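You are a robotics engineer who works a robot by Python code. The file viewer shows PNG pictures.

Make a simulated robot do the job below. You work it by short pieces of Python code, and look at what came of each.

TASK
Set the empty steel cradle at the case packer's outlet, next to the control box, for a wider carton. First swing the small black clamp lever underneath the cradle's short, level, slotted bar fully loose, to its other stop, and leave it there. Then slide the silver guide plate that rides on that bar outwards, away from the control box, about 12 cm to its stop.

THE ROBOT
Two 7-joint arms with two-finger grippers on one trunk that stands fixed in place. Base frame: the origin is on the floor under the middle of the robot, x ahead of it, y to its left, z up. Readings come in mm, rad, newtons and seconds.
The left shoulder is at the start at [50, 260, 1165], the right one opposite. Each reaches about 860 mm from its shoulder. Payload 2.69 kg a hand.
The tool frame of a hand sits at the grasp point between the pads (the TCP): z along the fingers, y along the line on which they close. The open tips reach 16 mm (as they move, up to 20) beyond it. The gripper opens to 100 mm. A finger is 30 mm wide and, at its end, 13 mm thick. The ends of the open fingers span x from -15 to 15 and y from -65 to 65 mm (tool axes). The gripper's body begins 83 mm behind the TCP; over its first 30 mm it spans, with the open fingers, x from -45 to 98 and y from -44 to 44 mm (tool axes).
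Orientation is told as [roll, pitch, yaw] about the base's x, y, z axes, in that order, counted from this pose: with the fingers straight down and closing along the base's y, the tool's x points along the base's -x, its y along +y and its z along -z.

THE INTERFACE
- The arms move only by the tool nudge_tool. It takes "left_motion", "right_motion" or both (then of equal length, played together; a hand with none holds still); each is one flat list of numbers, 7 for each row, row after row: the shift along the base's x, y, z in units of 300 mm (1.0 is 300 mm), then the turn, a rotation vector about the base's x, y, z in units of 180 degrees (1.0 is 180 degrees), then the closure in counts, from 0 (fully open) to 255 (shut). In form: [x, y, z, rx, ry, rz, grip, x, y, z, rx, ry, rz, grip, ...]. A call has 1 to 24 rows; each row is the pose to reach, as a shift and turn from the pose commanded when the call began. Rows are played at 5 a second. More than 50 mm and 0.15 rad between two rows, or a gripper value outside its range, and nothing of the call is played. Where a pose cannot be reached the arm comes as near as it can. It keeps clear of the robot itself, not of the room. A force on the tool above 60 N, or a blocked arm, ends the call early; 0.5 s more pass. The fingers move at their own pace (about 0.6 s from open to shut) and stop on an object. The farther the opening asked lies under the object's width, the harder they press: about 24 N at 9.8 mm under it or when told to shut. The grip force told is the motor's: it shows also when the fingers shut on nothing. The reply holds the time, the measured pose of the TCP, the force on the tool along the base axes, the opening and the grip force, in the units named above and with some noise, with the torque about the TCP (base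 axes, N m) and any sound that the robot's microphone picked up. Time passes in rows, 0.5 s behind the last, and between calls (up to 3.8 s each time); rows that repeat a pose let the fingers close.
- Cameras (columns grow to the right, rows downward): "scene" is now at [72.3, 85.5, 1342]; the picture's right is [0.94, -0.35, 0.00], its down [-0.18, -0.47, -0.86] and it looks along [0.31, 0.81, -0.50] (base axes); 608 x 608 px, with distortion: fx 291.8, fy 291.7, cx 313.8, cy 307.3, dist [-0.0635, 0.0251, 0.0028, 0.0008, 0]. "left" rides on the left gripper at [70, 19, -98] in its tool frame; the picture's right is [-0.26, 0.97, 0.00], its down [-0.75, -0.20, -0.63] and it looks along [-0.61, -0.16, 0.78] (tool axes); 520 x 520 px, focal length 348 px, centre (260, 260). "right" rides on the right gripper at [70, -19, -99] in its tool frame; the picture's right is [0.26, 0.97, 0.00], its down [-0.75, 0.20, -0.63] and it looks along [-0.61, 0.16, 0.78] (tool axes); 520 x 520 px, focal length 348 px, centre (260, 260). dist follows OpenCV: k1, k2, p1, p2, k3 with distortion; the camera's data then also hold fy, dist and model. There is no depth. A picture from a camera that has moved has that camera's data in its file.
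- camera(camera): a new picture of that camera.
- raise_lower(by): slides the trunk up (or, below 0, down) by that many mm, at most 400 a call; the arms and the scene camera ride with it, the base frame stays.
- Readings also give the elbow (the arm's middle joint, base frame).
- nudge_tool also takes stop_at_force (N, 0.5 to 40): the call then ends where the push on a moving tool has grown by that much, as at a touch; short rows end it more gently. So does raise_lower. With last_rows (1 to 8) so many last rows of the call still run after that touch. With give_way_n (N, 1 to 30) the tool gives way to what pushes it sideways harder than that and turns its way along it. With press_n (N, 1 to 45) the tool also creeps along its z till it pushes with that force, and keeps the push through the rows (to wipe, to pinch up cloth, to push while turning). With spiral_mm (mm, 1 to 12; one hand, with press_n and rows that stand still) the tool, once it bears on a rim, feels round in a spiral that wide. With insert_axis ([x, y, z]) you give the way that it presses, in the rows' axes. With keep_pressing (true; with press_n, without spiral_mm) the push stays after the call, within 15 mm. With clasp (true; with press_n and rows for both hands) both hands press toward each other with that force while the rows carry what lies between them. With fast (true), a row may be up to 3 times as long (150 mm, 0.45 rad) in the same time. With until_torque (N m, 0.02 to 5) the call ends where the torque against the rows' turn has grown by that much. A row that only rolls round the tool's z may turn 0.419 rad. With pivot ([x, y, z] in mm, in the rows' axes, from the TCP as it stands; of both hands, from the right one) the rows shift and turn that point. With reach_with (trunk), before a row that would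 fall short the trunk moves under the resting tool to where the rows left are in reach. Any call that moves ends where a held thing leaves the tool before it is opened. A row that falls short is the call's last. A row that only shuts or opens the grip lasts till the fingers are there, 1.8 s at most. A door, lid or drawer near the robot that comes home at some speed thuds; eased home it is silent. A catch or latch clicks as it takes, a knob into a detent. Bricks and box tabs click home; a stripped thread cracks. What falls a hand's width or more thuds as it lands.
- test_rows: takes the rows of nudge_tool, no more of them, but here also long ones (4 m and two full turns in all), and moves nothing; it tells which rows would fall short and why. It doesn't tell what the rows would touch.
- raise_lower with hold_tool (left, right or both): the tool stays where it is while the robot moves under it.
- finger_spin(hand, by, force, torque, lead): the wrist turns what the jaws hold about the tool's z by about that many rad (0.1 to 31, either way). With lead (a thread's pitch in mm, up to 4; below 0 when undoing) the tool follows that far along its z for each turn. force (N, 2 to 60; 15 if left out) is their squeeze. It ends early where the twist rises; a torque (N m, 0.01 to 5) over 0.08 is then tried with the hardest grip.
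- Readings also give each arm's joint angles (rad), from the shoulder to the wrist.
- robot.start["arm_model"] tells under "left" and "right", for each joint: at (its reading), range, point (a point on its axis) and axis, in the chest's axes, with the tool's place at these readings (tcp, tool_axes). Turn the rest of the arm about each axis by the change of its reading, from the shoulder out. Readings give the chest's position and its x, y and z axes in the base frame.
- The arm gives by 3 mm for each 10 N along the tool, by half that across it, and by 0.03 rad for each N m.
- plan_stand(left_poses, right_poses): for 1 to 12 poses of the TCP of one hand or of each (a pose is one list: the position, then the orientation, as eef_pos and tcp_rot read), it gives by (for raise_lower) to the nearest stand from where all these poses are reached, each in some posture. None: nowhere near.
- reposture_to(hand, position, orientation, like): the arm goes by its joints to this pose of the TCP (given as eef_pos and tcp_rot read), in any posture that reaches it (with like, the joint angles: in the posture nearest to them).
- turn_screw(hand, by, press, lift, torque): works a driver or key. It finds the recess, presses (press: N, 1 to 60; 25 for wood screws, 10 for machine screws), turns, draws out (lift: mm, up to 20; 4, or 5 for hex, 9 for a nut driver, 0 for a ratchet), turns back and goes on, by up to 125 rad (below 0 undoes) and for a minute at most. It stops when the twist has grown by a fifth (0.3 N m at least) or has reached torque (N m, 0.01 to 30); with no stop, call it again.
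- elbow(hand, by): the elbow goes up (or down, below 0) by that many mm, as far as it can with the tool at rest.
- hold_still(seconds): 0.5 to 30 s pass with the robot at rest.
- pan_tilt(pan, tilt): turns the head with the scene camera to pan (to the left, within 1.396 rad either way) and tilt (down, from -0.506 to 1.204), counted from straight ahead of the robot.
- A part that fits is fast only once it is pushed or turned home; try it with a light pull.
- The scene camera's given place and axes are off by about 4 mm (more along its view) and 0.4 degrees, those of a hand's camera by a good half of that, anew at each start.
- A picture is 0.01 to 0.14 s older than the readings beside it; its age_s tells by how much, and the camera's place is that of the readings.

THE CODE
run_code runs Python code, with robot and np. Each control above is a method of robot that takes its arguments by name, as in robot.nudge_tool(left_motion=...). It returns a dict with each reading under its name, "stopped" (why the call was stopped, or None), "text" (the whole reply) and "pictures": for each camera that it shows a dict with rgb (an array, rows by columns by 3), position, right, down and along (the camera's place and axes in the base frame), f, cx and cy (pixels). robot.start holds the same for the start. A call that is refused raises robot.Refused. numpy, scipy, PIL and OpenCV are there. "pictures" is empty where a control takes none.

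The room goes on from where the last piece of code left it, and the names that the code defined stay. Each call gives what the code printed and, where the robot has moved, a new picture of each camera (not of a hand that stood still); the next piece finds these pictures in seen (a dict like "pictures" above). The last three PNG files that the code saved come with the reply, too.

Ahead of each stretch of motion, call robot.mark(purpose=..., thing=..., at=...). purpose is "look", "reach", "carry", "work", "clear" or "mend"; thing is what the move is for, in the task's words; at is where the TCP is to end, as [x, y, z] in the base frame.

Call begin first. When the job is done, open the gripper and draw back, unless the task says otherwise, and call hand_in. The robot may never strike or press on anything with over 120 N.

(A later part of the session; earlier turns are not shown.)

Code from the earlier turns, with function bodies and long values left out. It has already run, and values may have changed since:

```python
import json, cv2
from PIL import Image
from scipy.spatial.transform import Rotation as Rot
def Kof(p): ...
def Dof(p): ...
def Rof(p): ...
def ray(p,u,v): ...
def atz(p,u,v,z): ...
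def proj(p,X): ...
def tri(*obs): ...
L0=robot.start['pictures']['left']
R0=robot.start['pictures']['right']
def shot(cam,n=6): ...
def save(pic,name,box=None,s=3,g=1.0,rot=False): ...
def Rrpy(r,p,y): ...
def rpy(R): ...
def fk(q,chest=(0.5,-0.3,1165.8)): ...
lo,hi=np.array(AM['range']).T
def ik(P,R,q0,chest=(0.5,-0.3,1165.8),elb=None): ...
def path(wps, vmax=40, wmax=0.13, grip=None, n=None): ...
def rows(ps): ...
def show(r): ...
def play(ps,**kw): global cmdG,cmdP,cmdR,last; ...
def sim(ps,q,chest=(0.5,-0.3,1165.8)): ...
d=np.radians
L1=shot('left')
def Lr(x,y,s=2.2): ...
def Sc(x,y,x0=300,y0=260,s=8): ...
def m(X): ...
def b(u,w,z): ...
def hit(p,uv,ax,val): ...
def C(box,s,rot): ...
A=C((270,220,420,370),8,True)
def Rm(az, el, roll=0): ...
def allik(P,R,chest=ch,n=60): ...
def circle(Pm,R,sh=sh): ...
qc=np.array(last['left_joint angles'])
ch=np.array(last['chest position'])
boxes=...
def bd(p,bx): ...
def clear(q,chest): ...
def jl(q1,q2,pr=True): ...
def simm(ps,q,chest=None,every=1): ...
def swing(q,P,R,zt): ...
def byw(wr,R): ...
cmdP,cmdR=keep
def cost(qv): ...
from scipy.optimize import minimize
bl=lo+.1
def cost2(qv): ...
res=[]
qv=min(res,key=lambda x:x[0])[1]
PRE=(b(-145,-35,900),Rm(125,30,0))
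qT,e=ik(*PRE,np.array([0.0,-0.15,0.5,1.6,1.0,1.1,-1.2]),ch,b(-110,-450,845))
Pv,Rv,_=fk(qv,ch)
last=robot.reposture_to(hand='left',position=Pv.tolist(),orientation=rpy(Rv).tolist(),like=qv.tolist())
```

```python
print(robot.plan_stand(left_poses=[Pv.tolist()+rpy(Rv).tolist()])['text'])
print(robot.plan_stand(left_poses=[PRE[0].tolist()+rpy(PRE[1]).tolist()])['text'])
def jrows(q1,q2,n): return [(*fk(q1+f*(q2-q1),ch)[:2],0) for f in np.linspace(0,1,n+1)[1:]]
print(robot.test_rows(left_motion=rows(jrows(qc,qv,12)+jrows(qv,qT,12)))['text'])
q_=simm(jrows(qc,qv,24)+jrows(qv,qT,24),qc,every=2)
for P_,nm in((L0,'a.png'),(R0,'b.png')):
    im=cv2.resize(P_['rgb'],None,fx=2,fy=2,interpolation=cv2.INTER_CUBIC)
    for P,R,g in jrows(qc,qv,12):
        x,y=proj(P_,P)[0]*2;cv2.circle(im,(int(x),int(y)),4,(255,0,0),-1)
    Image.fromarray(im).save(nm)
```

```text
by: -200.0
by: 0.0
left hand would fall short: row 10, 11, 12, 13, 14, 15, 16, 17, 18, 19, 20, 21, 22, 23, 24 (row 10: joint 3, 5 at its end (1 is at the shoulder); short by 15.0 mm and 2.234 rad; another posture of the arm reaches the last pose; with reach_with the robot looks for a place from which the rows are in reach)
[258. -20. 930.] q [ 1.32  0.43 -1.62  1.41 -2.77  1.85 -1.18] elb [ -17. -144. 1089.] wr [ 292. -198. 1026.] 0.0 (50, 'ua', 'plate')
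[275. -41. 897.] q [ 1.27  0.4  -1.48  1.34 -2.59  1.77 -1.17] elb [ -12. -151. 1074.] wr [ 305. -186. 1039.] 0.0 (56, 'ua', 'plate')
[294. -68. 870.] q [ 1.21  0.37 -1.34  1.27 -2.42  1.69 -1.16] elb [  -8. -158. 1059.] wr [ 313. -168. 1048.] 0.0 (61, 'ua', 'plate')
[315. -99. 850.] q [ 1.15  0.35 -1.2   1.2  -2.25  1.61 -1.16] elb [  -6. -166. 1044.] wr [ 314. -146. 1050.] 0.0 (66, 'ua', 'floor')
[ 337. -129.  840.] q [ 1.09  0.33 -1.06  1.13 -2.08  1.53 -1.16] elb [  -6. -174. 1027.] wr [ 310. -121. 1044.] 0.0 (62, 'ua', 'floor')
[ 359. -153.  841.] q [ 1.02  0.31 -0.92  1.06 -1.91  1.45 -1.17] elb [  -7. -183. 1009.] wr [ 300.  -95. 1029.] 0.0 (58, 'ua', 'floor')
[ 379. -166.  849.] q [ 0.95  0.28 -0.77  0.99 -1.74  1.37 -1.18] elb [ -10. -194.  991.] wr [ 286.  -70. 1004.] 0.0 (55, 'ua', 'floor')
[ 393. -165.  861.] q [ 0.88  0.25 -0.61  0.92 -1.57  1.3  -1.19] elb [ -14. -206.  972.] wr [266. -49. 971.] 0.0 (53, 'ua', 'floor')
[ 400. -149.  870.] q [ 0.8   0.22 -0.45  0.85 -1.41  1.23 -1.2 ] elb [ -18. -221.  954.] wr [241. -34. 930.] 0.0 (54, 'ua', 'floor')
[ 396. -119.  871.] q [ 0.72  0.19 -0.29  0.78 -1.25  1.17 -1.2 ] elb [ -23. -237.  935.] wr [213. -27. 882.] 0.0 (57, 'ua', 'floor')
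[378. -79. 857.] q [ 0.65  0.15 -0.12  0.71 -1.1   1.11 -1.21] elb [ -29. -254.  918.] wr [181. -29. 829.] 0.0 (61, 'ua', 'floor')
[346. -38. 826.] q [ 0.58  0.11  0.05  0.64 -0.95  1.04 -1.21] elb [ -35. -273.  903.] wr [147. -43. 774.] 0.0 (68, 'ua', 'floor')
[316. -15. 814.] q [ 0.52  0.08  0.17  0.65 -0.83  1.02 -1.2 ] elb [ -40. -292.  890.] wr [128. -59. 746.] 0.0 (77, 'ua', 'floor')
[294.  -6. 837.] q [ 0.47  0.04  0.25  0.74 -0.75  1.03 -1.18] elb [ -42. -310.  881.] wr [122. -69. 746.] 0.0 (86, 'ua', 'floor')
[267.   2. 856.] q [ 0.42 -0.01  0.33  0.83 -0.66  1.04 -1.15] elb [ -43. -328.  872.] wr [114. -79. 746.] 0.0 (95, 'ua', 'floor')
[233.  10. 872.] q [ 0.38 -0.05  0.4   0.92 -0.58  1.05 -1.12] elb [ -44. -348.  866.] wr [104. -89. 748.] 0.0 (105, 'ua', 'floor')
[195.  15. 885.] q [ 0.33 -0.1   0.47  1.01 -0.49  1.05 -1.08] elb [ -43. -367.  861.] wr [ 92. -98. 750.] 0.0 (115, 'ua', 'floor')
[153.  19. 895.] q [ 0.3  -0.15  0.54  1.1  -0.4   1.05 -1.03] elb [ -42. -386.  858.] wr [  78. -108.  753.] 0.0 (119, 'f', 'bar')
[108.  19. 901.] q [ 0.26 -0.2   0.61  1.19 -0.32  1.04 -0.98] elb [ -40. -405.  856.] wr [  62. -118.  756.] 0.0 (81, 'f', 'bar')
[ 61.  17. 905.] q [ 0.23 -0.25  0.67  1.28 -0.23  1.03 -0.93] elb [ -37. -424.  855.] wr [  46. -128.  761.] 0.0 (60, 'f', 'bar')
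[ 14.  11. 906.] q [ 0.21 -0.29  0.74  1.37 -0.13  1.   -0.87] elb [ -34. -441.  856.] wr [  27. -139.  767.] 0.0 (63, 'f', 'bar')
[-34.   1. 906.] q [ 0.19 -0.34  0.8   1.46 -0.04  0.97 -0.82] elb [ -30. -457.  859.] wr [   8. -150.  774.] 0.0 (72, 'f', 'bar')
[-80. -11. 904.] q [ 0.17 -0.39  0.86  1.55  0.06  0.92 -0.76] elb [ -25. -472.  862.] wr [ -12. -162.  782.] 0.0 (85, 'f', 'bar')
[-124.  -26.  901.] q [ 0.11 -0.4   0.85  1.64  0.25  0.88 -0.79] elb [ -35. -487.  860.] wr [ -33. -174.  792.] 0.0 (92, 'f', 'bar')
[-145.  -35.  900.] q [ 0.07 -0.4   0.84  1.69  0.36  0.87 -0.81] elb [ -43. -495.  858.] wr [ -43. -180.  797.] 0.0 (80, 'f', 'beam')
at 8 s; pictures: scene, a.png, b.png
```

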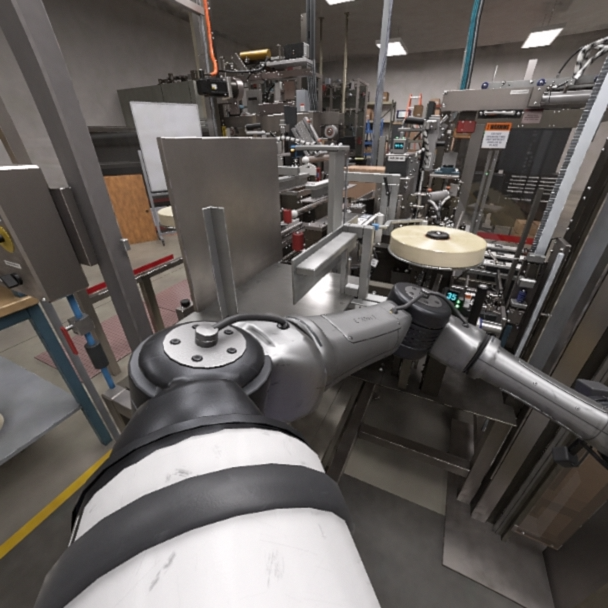

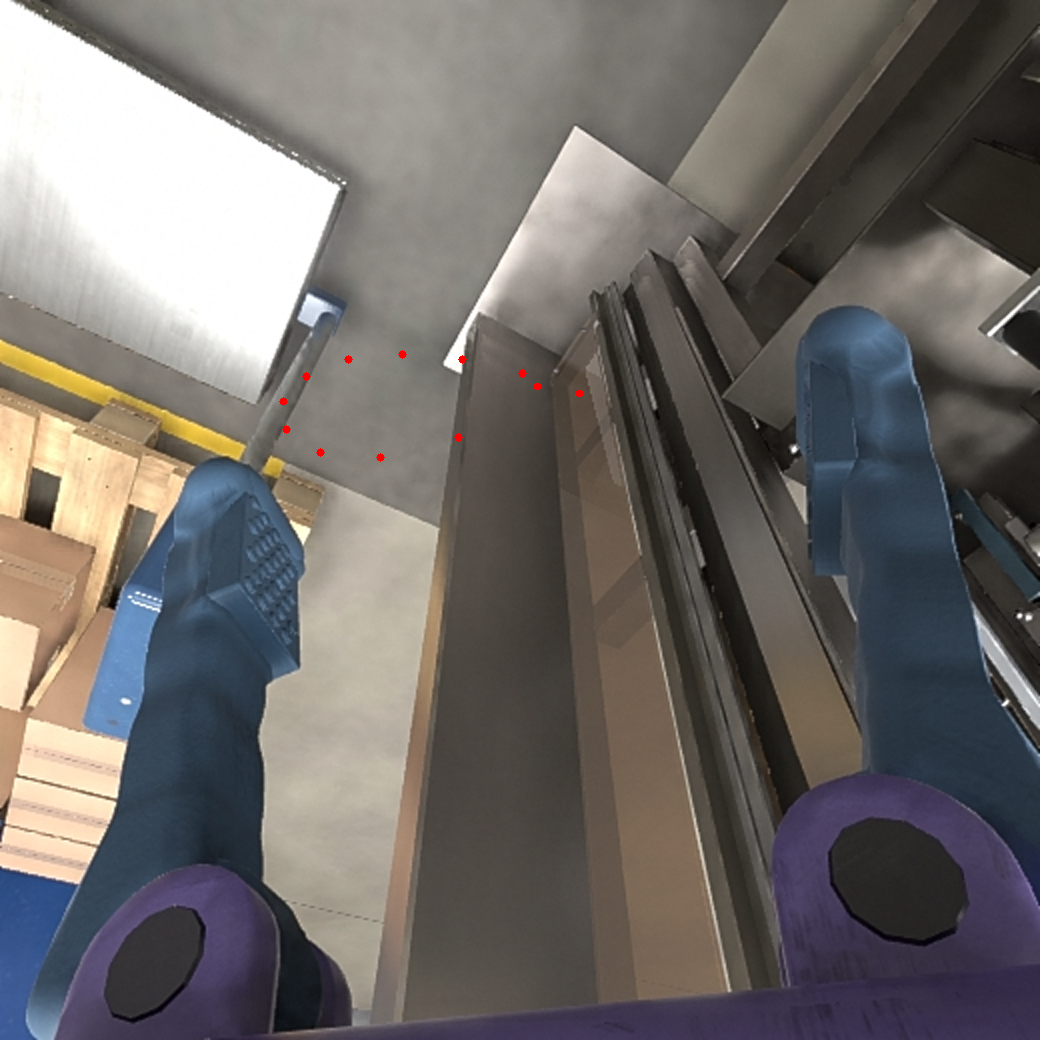

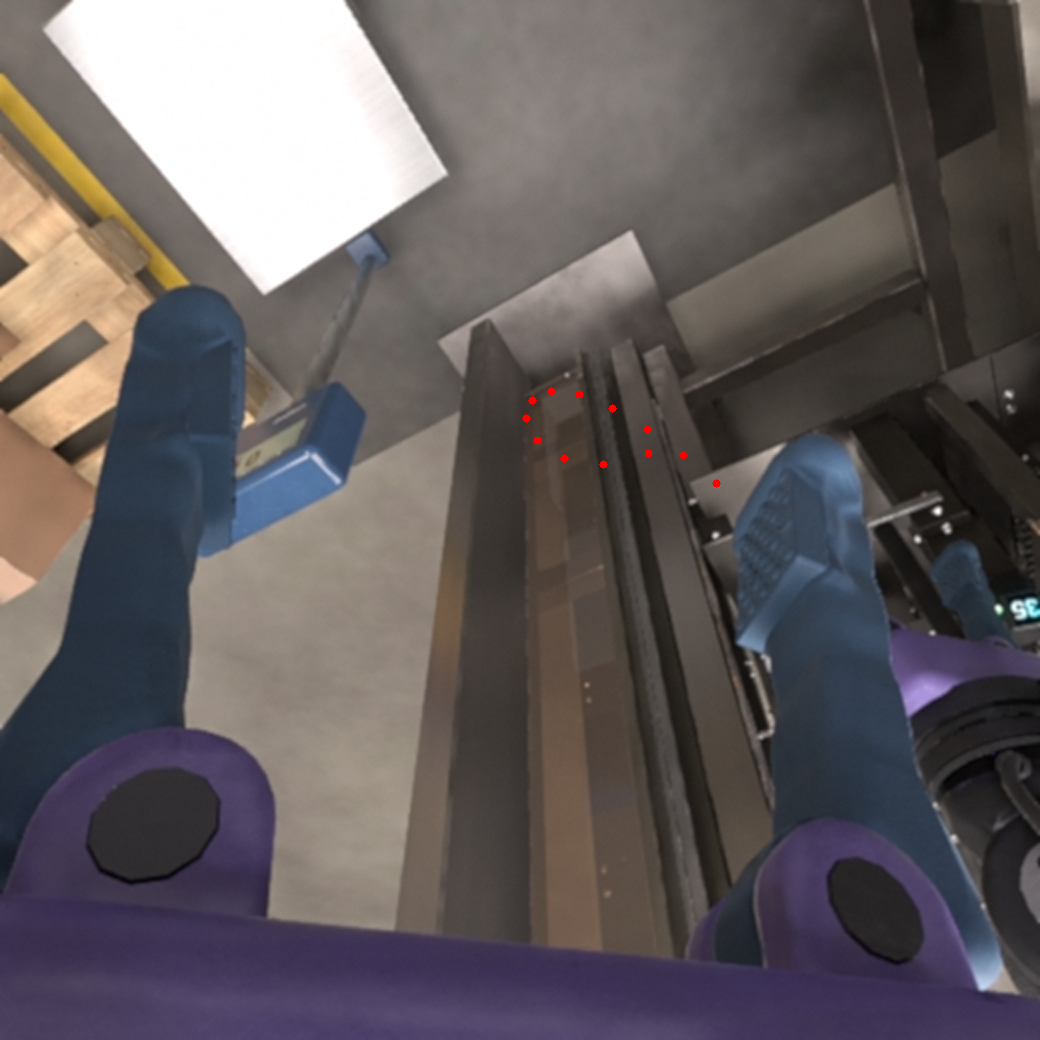

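```python
cands=[]
for q4 in (0.8,1.0,1.15):
    bl=lo+.15;bl[3]=q4
    r=minimize(cost2,np.array([0.5,0.0,0.2,q4,-1.0,1.0,-1.2]),method='L-BFGS-B',bounds=list(zip(bl,hi-.2)),options=dict(maxiter=25))
    P,R,_=fk(r.x,ch);print(r.fun,r.x,m(P),jl(qc,r.x,False),jl(r.x,qT,False),robot.plan_stand(left_poses=[P.tolist()+rpy(R).tolist()])['text']);cands.append(r.x)
print([round(Rot.from_matrix(R@cmdR.T).magnitude(),2) for P,R,g in jrows(qc,qv,12)+jrows(qv,qT,12)])
```

```text
1456.486881386082 [ 0.424  0.043  0.167  0.8   -1.028  1.01  -1.202] [323.479 -62.81  798.535] (np.float64(169.8549998686582), np.float64(1.1368683772161603e-13)) (np.float64(82.24223856544268), np.float64(0.0)) by: -200.0
1564.8941534447376 [ 0.302 -0.223  0.266  1.    -1.034  1.147 -1.193] [ 352.351 -169.204  852.751] (np.float64(170.5501371077951), np.float64(14.116571164619018)) (np.float64(69.7603507176288), np.float64(0.0)) by: -100.0
1643.1977261461655 [ 0.179 -0.014 -0.152  1.15  -1.487  0.366 -1.565] [ 355.965 -161.651  708.044] (np.float64(170.0526208333548), np.float64(0.0)) (np.float64(121.65854532623608), np.float64(0.0)) by: -100.0
[0.28, 0.57, 0.87, 1.19, 1.51, 1.83, 2.16, 2.49, 2.83, 3.12, 2.79, 2.47, 2.3, 2.14, 1.98, 1.82, 1.67, 1.52, 1.39, 1.27, 1.16, 1.07, 1.01, 0.97]
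at 8 s; pictures: scene
```

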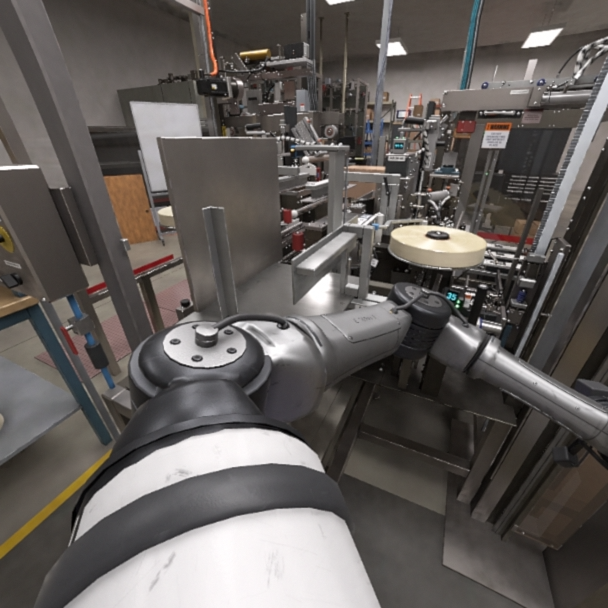

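```python
def rows(ps):
    o=[];prev=np.zeros(3)
    for P,R,g in ps:
        v=Rot.from_matrix(R@cmdR.T).as_rotvec();n=np.linalg.norm(v)
        if n>1e-6:
            v2=v*(1-2*np.pi/n)
            if np.linalg.norm(v2-prev)<np.linalg.norm(v-prev): v=v2
        prev=v;o+=list((P-cmdP)/300)+list(v/np.pi)+[float(round(g))]
    return [float(x) for x in o]
for q_ in [qv]+cands:
    print(robot.test_rows(left_motion=rows(jrows(qc,q_,12)))['text'])
    try: print(robot.test_rows(left_motion=rows(jrows(qc,q_,12)+jrows(q_,qT,12)))['text'])
    except robot.Refused as e: print(e)
```

```text
every row is in reach
every row is in reach
every row is in reach
every row is in reach
every row is in reach
every row is in reach
every row is in reach
every row is in reach
at 8 s; pictures: scene
```

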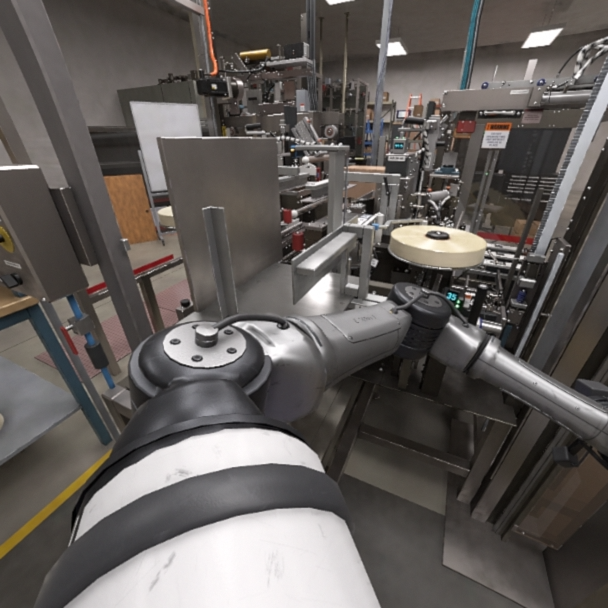

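```python
qv=cands[0]
from scipy.interpolate import CubicSpline
ts=np.linspace(0,1,401);Q=np.array([qc+(qv-qc)*t*2 if t<.5 else qv+(qT-qv)*(2*t-1) for t in ts])
F=[fk(q,ch)[:2] for q in Q]
sl=np.r_[0,np.cumsum([max(np.linalg.norm(F[i+1][0]-F[i][0])/46,Rot.from_matrix(F[i+1][1]@F[i][1].T).magnitude()/0.144) for i in range(400)])];print(sl[-1])
n=int(np.ceil(sl[-1]+1));v=np.ones(n);v[0]=v[-1]=0.5;ss=np.cumsum(v)/v.sum()*sl[-1]
tt=np.interp(ss,sl,ts);full=[(*fk(qc+(qv-qc)*t*2 if t<.5 else qv+(qT-qv)*(2*t-1),ch)[:2],0) for t in tt];print(n)
simm(full,qc,every=3)
k=min(24,n//2+1);tx=robot.test_rows(left_motion=rows(full[:k]))['text'];print(tx)
if tx.startswith('every'):
    robot.mark(purpose="reach",thing="small black clamp lever",at=PRE[0].round().tolist())
    play(full[:k]);print(m(last['left_elbow']))
```

```text
41.15157590146469
43
[255. -18. 937.] q [ 1.33  0.44 -1.65  1.43 -2.81  1.87 -1.18] elb [ -19. -143. 1091.] wr [ 288. -202. 1021.] 0.0 (49, 'ua', 'plate')
[282. -60. 881.] q [ 1.24  0.39 -1.46  1.35 -2.56  1.75 -1.16] elb [ -10. -154. 1066.] wr [ 306. -195. 1034.] 0.0 (58, 'ua', 'plate')
[ 311. -111.  843.] q [ 1.15  0.35 -1.27  1.27 -2.32  1.62 -1.16] elb [  -7. -166. 1041.] wr [ 313. -177. 1037.] 0.0 (64, 'ua', 'floor')
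[ 340. -161.  826.] q [ 1.05  0.32 -1.09  1.2  -2.09  1.51 -1.16] elb [  -8. -179. 1016.] wr [ 311. -152. 1029.] 0.0 (58, 'ua', 'floor')
[ 367. -198.  828.] q [ 0.95  0.29 -0.91  1.13 -1.86  1.4  -1.17] elb [ -12. -194.  989.] wr [ 300. -124. 1007.] 0.0 (53, 'ua', 'floor')
[ 389. -213.  842.] q [ 0.84  0.26 -0.72  1.06 -1.65  1.29 -1.18] elb [ -20. -211.  963.] wr [280. -97. 972.] 0.0 (51, 'ua', 'floor')
[ 400. -200.  856.] q [ 0.73  0.23 -0.53  0.99 -1.45  1.2  -1.2 ] elb [ -29. -232.  937.] wr [252. -77. 926.] 0.0 (52, 'ua', 'floor')
[ 395. -164.  859.] q [ 0.62  0.18 -0.33  0.93 -1.25  1.12 -1.22] elb [ -39. -256.  913.] wr [216. -66. 870.] 0.0 (57, 'ua', 'floor')
[ 370. -114.  841.] q [ 0.52  0.14 -0.13  0.86 -1.07  1.04 -1.23] elb [ -50. -283.  891.] wr [173. -67. 808.] 0.0 (68, 'ua', 'floor')
[323. -62. 800.] q [ 0.42  0.08  0.07  0.8  -0.9   0.97 -1.23] elb [ -60. -311.  874.] wr [126. -83. 747.] 0.0 (82, 'ua', 'floor')
[270. -36. 858.] q [ 0.32 -0.01  0.25  0.97 -0.69  1.01 -1.17] elb [ -61. -351.  859.] wr [ 108. -101.  750.] 0.0 (103, 'ua', 'floor')
[185. -12. 898.] q [ 0.24 -0.12  0.43  1.15 -0.47  1.04 -1.08] elb [ -58. -392.  852.] wr [  81. -119.  757.] 0.0 (124, 'ua', 'floor')
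[ 76.  -0. 915.] q [ 0.18 -0.23  0.6   1.33 -0.24  1.02 -0.96] elb [ -50. -432.  851.] wr [  45. -138.  766.] 0.0 (57, 'f', 'bar')
[-45.  -9. 913.] q [ 0.14 -0.35  0.77  1.52  0.01  0.96 -0.83] elb [ -38. -468.  856.] wr [   0. -159.  780.] 0.0 (70, 'f', 'bar')
[-145.  -35.  900.] q [ 0.07 -0.4   0.84  1.69  0.36  0.87 -0.81] elb [ -43. -495.  858.] wr [ -43. -180.  797.] 0.0 (80, 'f', 'beam')
every row is in reach
t: 12.7
left_eef_pos: [630.9, 76.3, 858.7]
left_tcp_rot: [1.447, 1.155, -2.95]
left_wrist_force: [0.4, -0.1, -1.0]
left_moment: [0.02, -0.02, -0.04]
left_finger_gap: 100.3
left_grip_force: 0.0
left_joint angles: [0.679, 0.298, -0.611, 0.939, -0.96, 0.993, -1.281]
left_elbow: [264.4, 348.0, 927.4]
left joints allow a turn about the tool's z of: [1.745, -4.887]
trunk travel left (down, up): [-223.0, 99.0]
chest position: [-0.8, -1.3, 1166.1]
chest axes: [[1.0, 0.0, 0.0], [0.0, 1.0, -0.0001], [0.0, 0.0001, 1.0]]
head pan, tilt: [1.21, 0.529]
[ -56.515 -223.342  927.4  ]
at 13 s; pictures: scene, left
```

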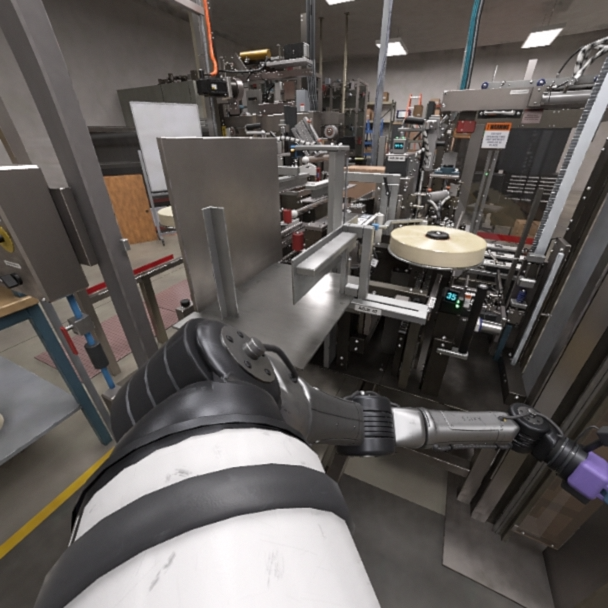

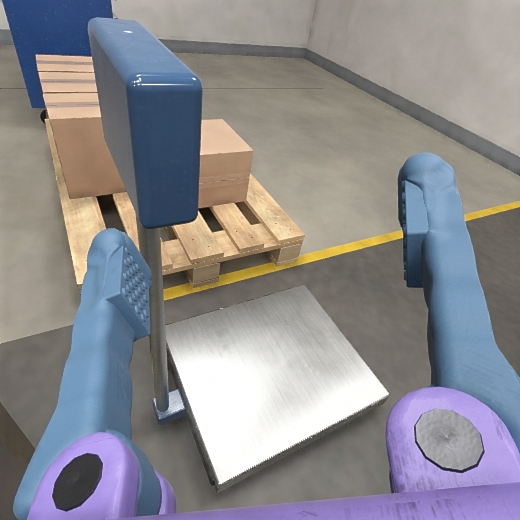

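```python
S4=shot('scene');save(S4,'b.png',(270,200,450,390),6,0.8)
qn=np.array(last['left_joint angles']);print(clear(qn,ch));simm(full[k:],qn,every=2)
print(robot.test_rows(left_motion=rows(full[k:]))['text'])
```

```text
(36, 'ua', 'floor')
[ 389. -149.  856.] q [ 0.64  0.28 -0.54  0.91 -0.89  0.98 -1.3 ] elb [ -60. -236.  920.] wr [202. -65. 850.] 0.0 (38, 'ua', 'floor')
[ 370. -114.  841.] q [ 0.55  0.25 -0.4   0.86 -0.76  0.95 -1.32] elb [ -69. -256.  901.] wr [173. -67. 808.] 0.0 (45, 'ua', 'floor')
[341. -78. 815.] q [ 0.46  0.21 -0.26  0.82 -0.64  0.91 -1.33] elb [ -77. -278.  885.] wr [142. -76. 766.] 0.0 (56, 'ua', 'floor')
[309. -54. 821.] q [ 0.38  0.17 -0.12  0.86 -0.51  0.91 -1.33] elb [ -85. -302.  872.] wr [121. -90. 748.] 0.0 (70, 'ua', 'floor')
[270. -36. 858.] q [ 0.31  0.11  0.01  0.97 -0.38  0.95 -1.31] elb [ -90. -328.  860.] wr [ 108. -101.  750.] 0.0 (85, 'ua', 'floor')
[217. -19. 887.] q [ 0.23  0.05  0.14  1.09 -0.24  0.98 -1.27] elb [ -94. -357.  850.] wr [  91. -113.  754.] 0.0 (101, 'ua', 'floor')
[151.  -6. 906.] q [ 0.17 -0.02  0.26  1.21 -0.09  1.   -1.21] elb [ -95. -387.  844.] wr [  70. -125.  760.] 0.0 (115, 'f', 'bar')
[ 76.  -0. 915.] q [ 0.11 -0.1   0.38  1.33  0.06  1.01 -1.15] elb [ -93. -417.  841.] wr [  45. -138.  766.] 0.0 (57, 'f', 'bar')
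[ -4.  -3. 916.] q [ 0.06 -0.18  0.5   1.46  0.22  1.   -1.07] elb [ -89. -447.  841.] wr [  16. -151.  775.] 0.0 (60, 'f', 'bar')
[-86. -17. 909.] q [ 0.02 -0.26  0.62  1.59  0.39  0.96 -0.99] elb [ -82. -475.  845.] wr [ -17. -167.  787.] 0.0 (84, 'f', 'bar')
[-145.  -35.  900.] q [-0.01 -0.33  0.71  1.69  0.54  0.92 -0.94] elb [ -75. -495.  849.] wr [ -43. -180.  797.] 0.0 (80, 'f', 'beam')
every row is in reach
at 13 s; pictures: scene, b.png
```

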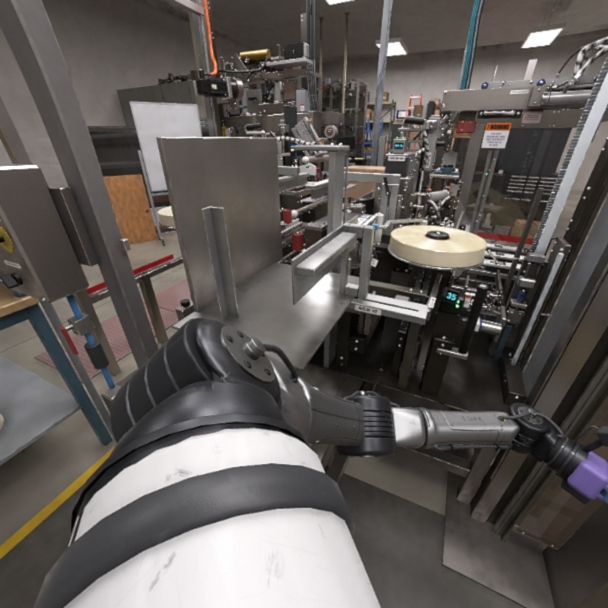

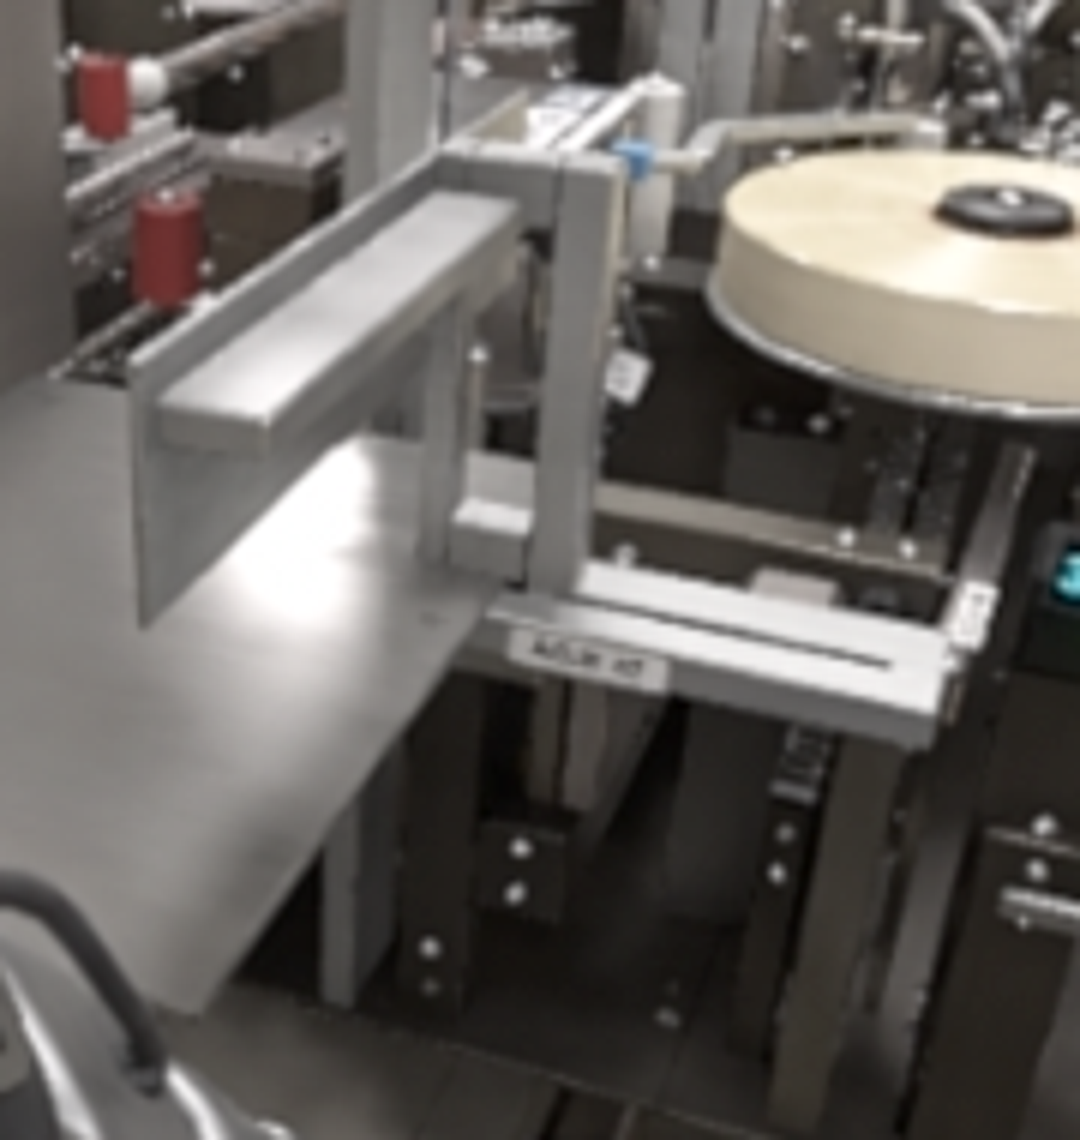

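```python
rest=[(P,R,110*min(1,(i+1)/14)) for i,(P,R,g) in enumerate(full[k:])]
play(rest);print(m(last['left_elbow']))
L5=shot('left');S5=shot('scene');save(L5,'a.png',None,2.2,0.7,True)
```

```text
t: 17.5
left_eef_pos: [330.3, 545.7, 899.7]
left_tcp_rot: [3.14, -1.043, -1.731]
left_wrist_force: [-0.8, -0.3, 0.3]
left_moment: [-0.01, 0.01, 0.0]
left_finger_gap: 57.1
left_grip_force: 0.0
left_joint angles: [-0.183, -0.066, 0.396, 1.703, 0.953, 1.127, -1.208]
left_elbow: [6.9, 246.2, 839.0]
left joints allow a turn about the tool's z of: [0.0, -4.363]
trunk travel left (down, up): [-223.0, 99.0]
chest position: [-0.7, -1.5, 1166.2]
chest axes: [[1.0, 0.0, -0.0001], [0.0, 1.0, 0.0001], [0.0001, -0.0001, 1.0]]
head pan, tilt: [1.21, 0.527]
[-171.029 -475.445  839.   ]
at 18 s; pictures: scene, left, a.png
```

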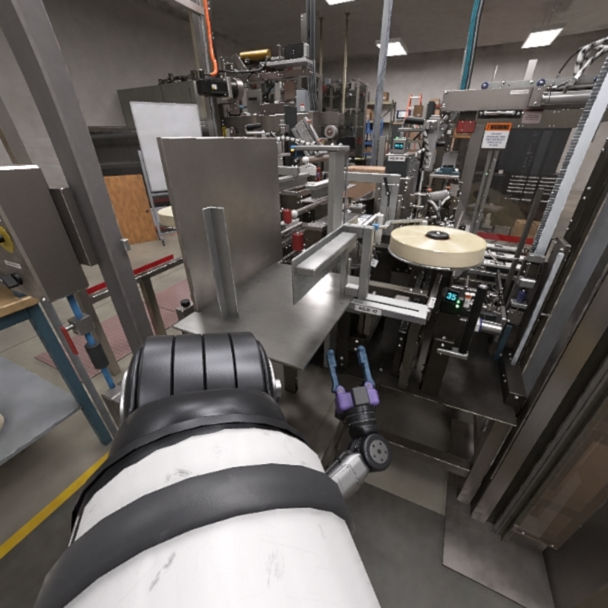

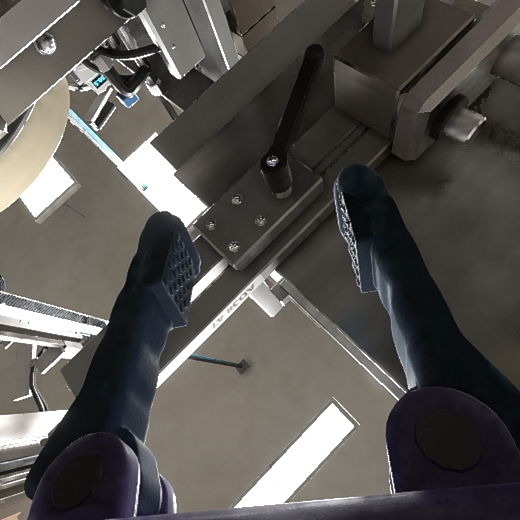

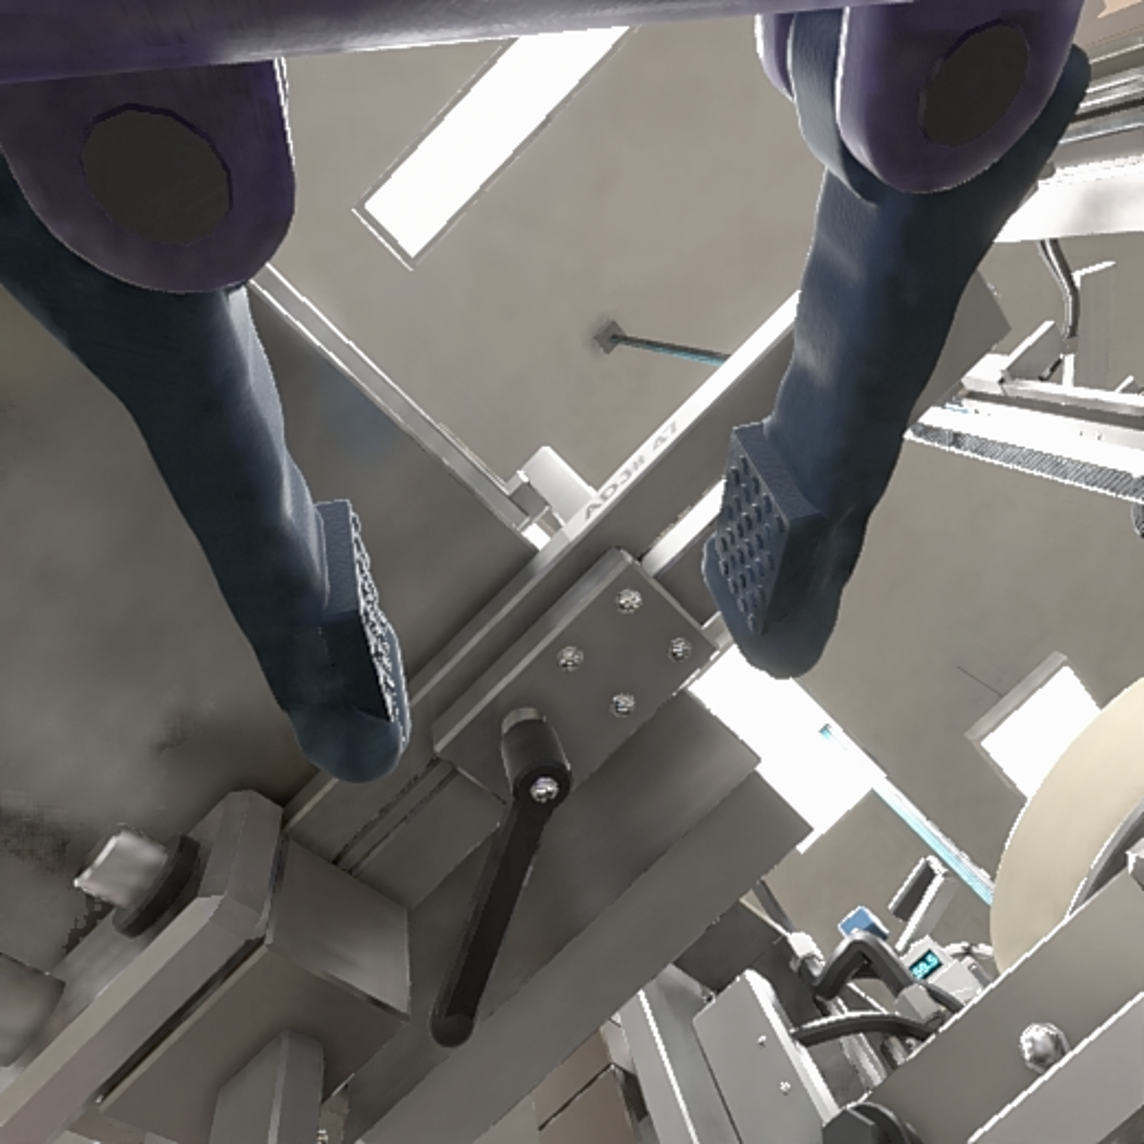

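```python
def T3(n,*o):
    X,e=tri(*o);print(n,m(X).round(1),e);return m(X)
hub=T3('hub screw',(L5,*Lr(544,790)),(L1,*A(628,874)))
tip=T3('tip',(L5,*Lr(452,1026)),(L1,*A(655,940)))
for n,p5,p1 in [('s1',(629,600),(705,517)),('s2',(679,649),(910,497)),('s3',(570,657),(625,568)),('s4',(622,704),(815,548)),('blk c1b',(635,562),(668,480)),('blk c2b',(718,650),(1035,447)),('blk c3b',(437,750),(400,632)),('bar/beam',(287,832),(190,628)),('beam b',(268,940),(245,930)),('hubtop',(522,722),(585,610))]:
    T3(n,(L5,*Lr(*p5)),(L1,*A(*p1)))
T3('bar end',(L5,*Lr(1011,332)),(L1,*Lr(760,258)))
print('beam far corner',hit(L5,Lr(410,1015),2,957),hit(L5,Lr(408,908),2,1010))
print('post',hit(L5,Lr(320,1040),2,957),hit(L5,Lr(287,1030),2,957))
print('lever az',np.degrees(np.arctan2(*(tip-hub)[[1,0]])),np.linalg.norm((tip-hub)[:2]))
T3('bolt side rail',(L5,*Lr(1042,1045)),(L1,*Lr(766,535)))
T3('hex',(L5,*Lr(860,1130)),(L1,*Lr(660,555)))
save(L5,'a.png',(210,20,400,230),6,0.5,True)
```

```text
hub screw [-194.5   23.3  958.7] [0.1, 0.1]
tip [-262.    55.7  952.6] [0.1, 0.1]
s1 [-144.8   17.5  992. ] [0.1, 0.1]
s2 [-144.4   42.4  992.3] [0.5, 0.5]
s3 [-169.1   18.3  991.9] [0.7, 0.7]
s4 [-169.1   42.9  992.1] [0.6, 0.6]
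blk c1b [-135.9   10.3  994.2] [0.4, 0.4]
blk c2b [-136.    54.5  995.1] [0.6, 0.6]
blk c3b [-218.5   10.7  995.1] [0.3, 0.3]
bar/beam [-275.7    2.2 1008.4] [0.4, 0.4]
beam b [-276.7    2.3  964.9] [0.3, 0.3]
hubtop [-193.7   23.3  991.7] [1.0, 1.0]
bar end [   2.8   52.6 1011.4] [0.2, 0.2]
beam far corner [-269.    46.5  957. ] [-276.5   54.9 1010. ]
post [-288.9   32.   957. ] [-290.8   22.3  957. ]
lever az 154.40969981986532 74.9095271368601
bolt side rail [-149.6  224.2  940.8] [0.5, 0.5]
hex [-213.1  201.2  943.2] [2.0, 2.0]
at 18 s; pictures: a.png
```

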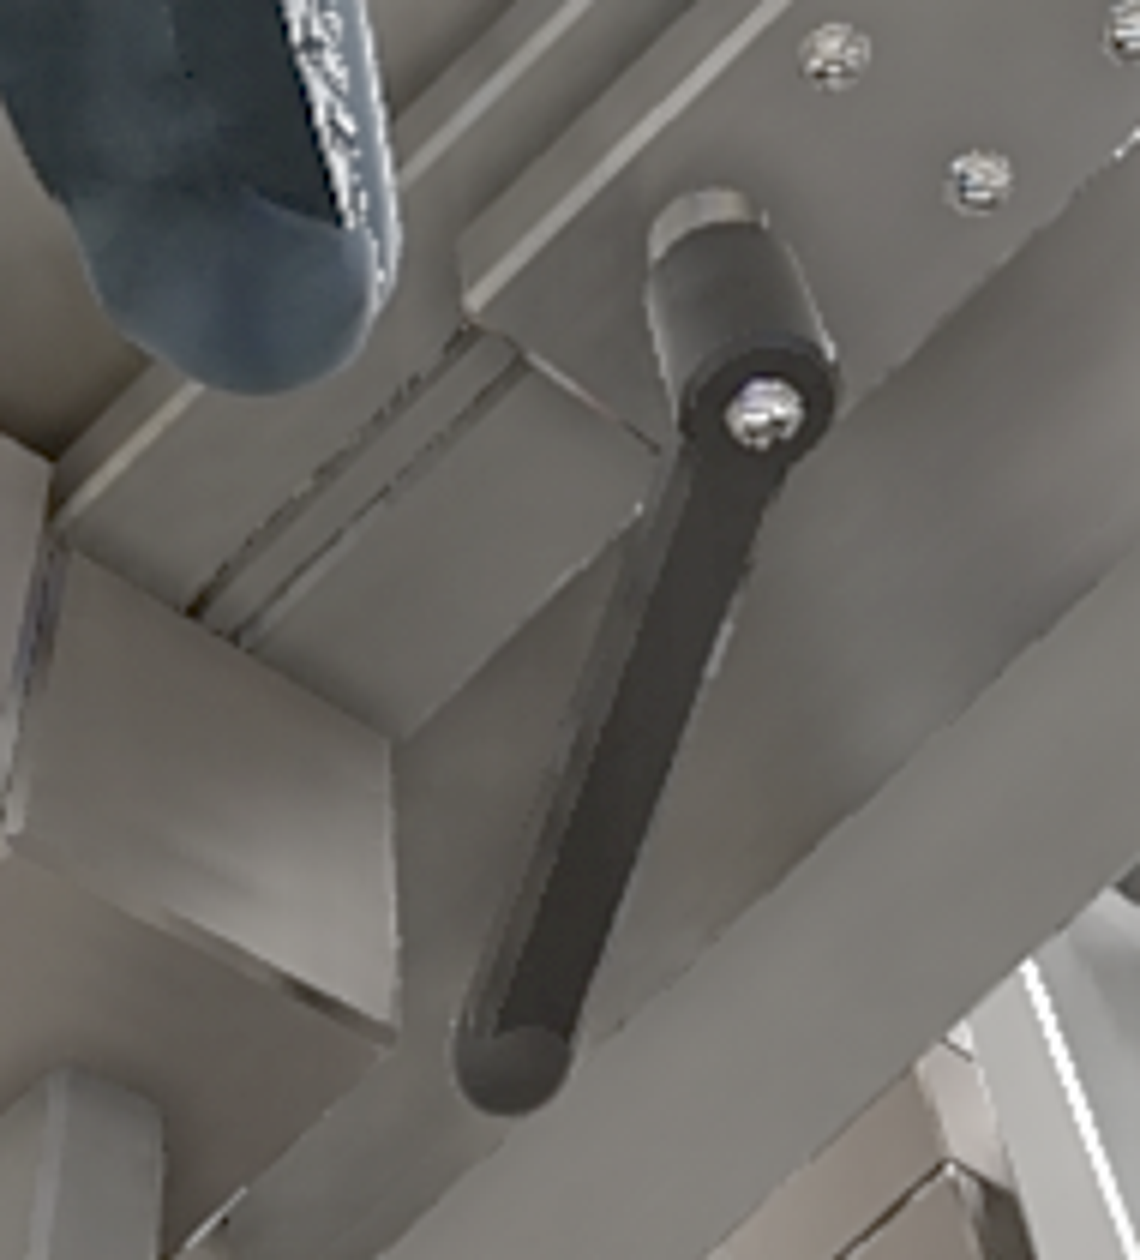

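```python
H=np.array([-194.5,23.3]);AZ0=154.4;EL=48
def lev(az,r=47,z=955,el=EL): return (b(H[0]+r*np.cos(d(az)),H[1]+r*np.sin(d(az)),z),Rm(az,el))
G=lev(AZ0)
ps=path([(G[0]-35*G[1][:,2],Rm(AZ0-3,EL-2)),G],vmax=22,wmax=0.11,grip=183)
boxes['beam']=([-340,-30,962],[-276,56,1020]);boxes['post']=([-320,10,760],[-285,40,965])
q_=simm(ps,last['left_joint angles'],every=2)
arc=[(*lev(az),183) for az in np.arange(AZ0-15,20,-15)];simm(arc,q_)
tx=robot.test_rows(left_motion=rows(ps+arc))['text'];print(tx)
if tx.startswith('every'):
    robot.mark(purpose="reach",thing="small black clamp lever",at=G[0].round().tolist())
    play(ps);print(m(last['left_eef_pos']),m(last['left_elbow']))
    L6=shot('left');save(L6,'a.png',None,2.2,0.6,True)
```

```text
[-149.  -31.  902.] q [-0.15 -0.05  0.41  1.66  0.95  1.15 -1.21] elb [-165. -466.  837.] wr [ -45. -172.  796.] 0.0 (88, 'f', 'bar')
[-172.   -9.  911.] q [-0.05  0.01  0.47  1.53  0.9   1.25 -1.24] elb [-159. -428.  836.] wr [ -56. -127.  790.] 0.0 (66, 'f', 'beam')
[-199.   17.  922.] q [ 0.06  0.11  0.53  1.34  0.85  1.39 -1.25] elb [-155. -377.  841.] wr [-75. -72. 784.] 0.0 (42, 'f', 'beam')
[-225.   38.  940.] q [ 0.15  0.21  0.57  1.2   0.81  1.47 -1.27] elb [-158. -336.  851.] wr [-100.  -27.  790.] 0.0 (16, 'f', 'beam')
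[-237.   44.  955.] q [ 0.16  0.24  0.59  1.21  0.81  1.46 -1.29] elb [-164. -328.  854.] wr [-113.  -16.  803.] 0.0 (-1, 'f', 'beam')
[-230.   54.  955.] q [ 0.05  0.26  0.54  1.3   0.86  1.33 -1.14] elb [-192. -345.  851.] wr [-126.  -35.  803.] 0.0 (-6, 'f', 'beam')
[-221.   62.  955.] q [-0.05  0.32  0.48  1.36  0.89  1.22 -0.96] elb [-226. -357.  855.] wr [-144.  -51.  803.] 0.0 (-6, 'f', 'beam')
[-210.   68.  955.] q [-0.15  0.39  0.42  1.4   0.91  1.15 -0.75] elb [-263. -360.  865.] wr [-165.  -62.  803.] 0.0 (-2, 'f', 'beam')
[-198.   70.  955.] q [-0.25  0.49  0.36  1.41  0.9   1.12 -0.52] elb [-299. -356.  883.] wr [-188.  -67.  803.] 0.0 (8, 'f', 'beam')
[-186.   69.  955.] q [-0.32  0.61  0.3   1.4   0.88  1.14 -0.28] elb [-331. -344.  906.] wr [-211.  -65.  803.] 0.0 (26, 'f', 'beam')
[-174.   66.  955.] q [-0.37  0.72  0.22  1.35  0.83  1.21 -0.02] elb [-353. -327.  931.] wr [-233.  -58.  803.] 0.0 (28, 'hd', 'post')
[-164.   59.  955.] q [-0.38  0.83  0.14  1.28  0.78  1.31  0.23] elb [-365. -305.  953.] wr [-253.  -45.  803.] 0.0 (12, 'hd', 'post')
[-156.   50.  955.] q [-0.34  0.91  0.05  1.19  0.7   1.44  0.47] elb [-366. -284.  969.] wr [-269.  -28.  803.] 0.0 (-10, 'el', 'floor')
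every row is in reach
t: 19.8
left_eef_pos: [318.4, 665.5, 956.1]
left_tcp_rot: [3.139, -0.734, -1.216]
left_wrist_force: [-0.4, 0.1, -0.7]
left_moment: [0.01, 0.01, 0.0]
left_finger_gap: 29.5
left_grip_force: 0.0
left_joint angles: [0.145, 0.227, 0.602, 1.232, 0.805, 1.445, -1.299]
left_elbow: [113.9, 344.4, 855.2]
left joints allow a turn about the tool's z of: [2.618, -4.363]
trunk travel left (down, up): [-223.0, 99.0]
chest position: [-0.8, -1.4, 1166.4]
chest axes: [[1.0, 0.0, 0.0], [0.0, 1.0, 0.0], [0.0, 0.0, 1.0]]
head pan, tilt: [1.21, 0.527]
[-238.225   42.56   956.1  ] [-162.275 -330.478  855.2  ]
at 20 s; pictures: scene, left, a.png
```

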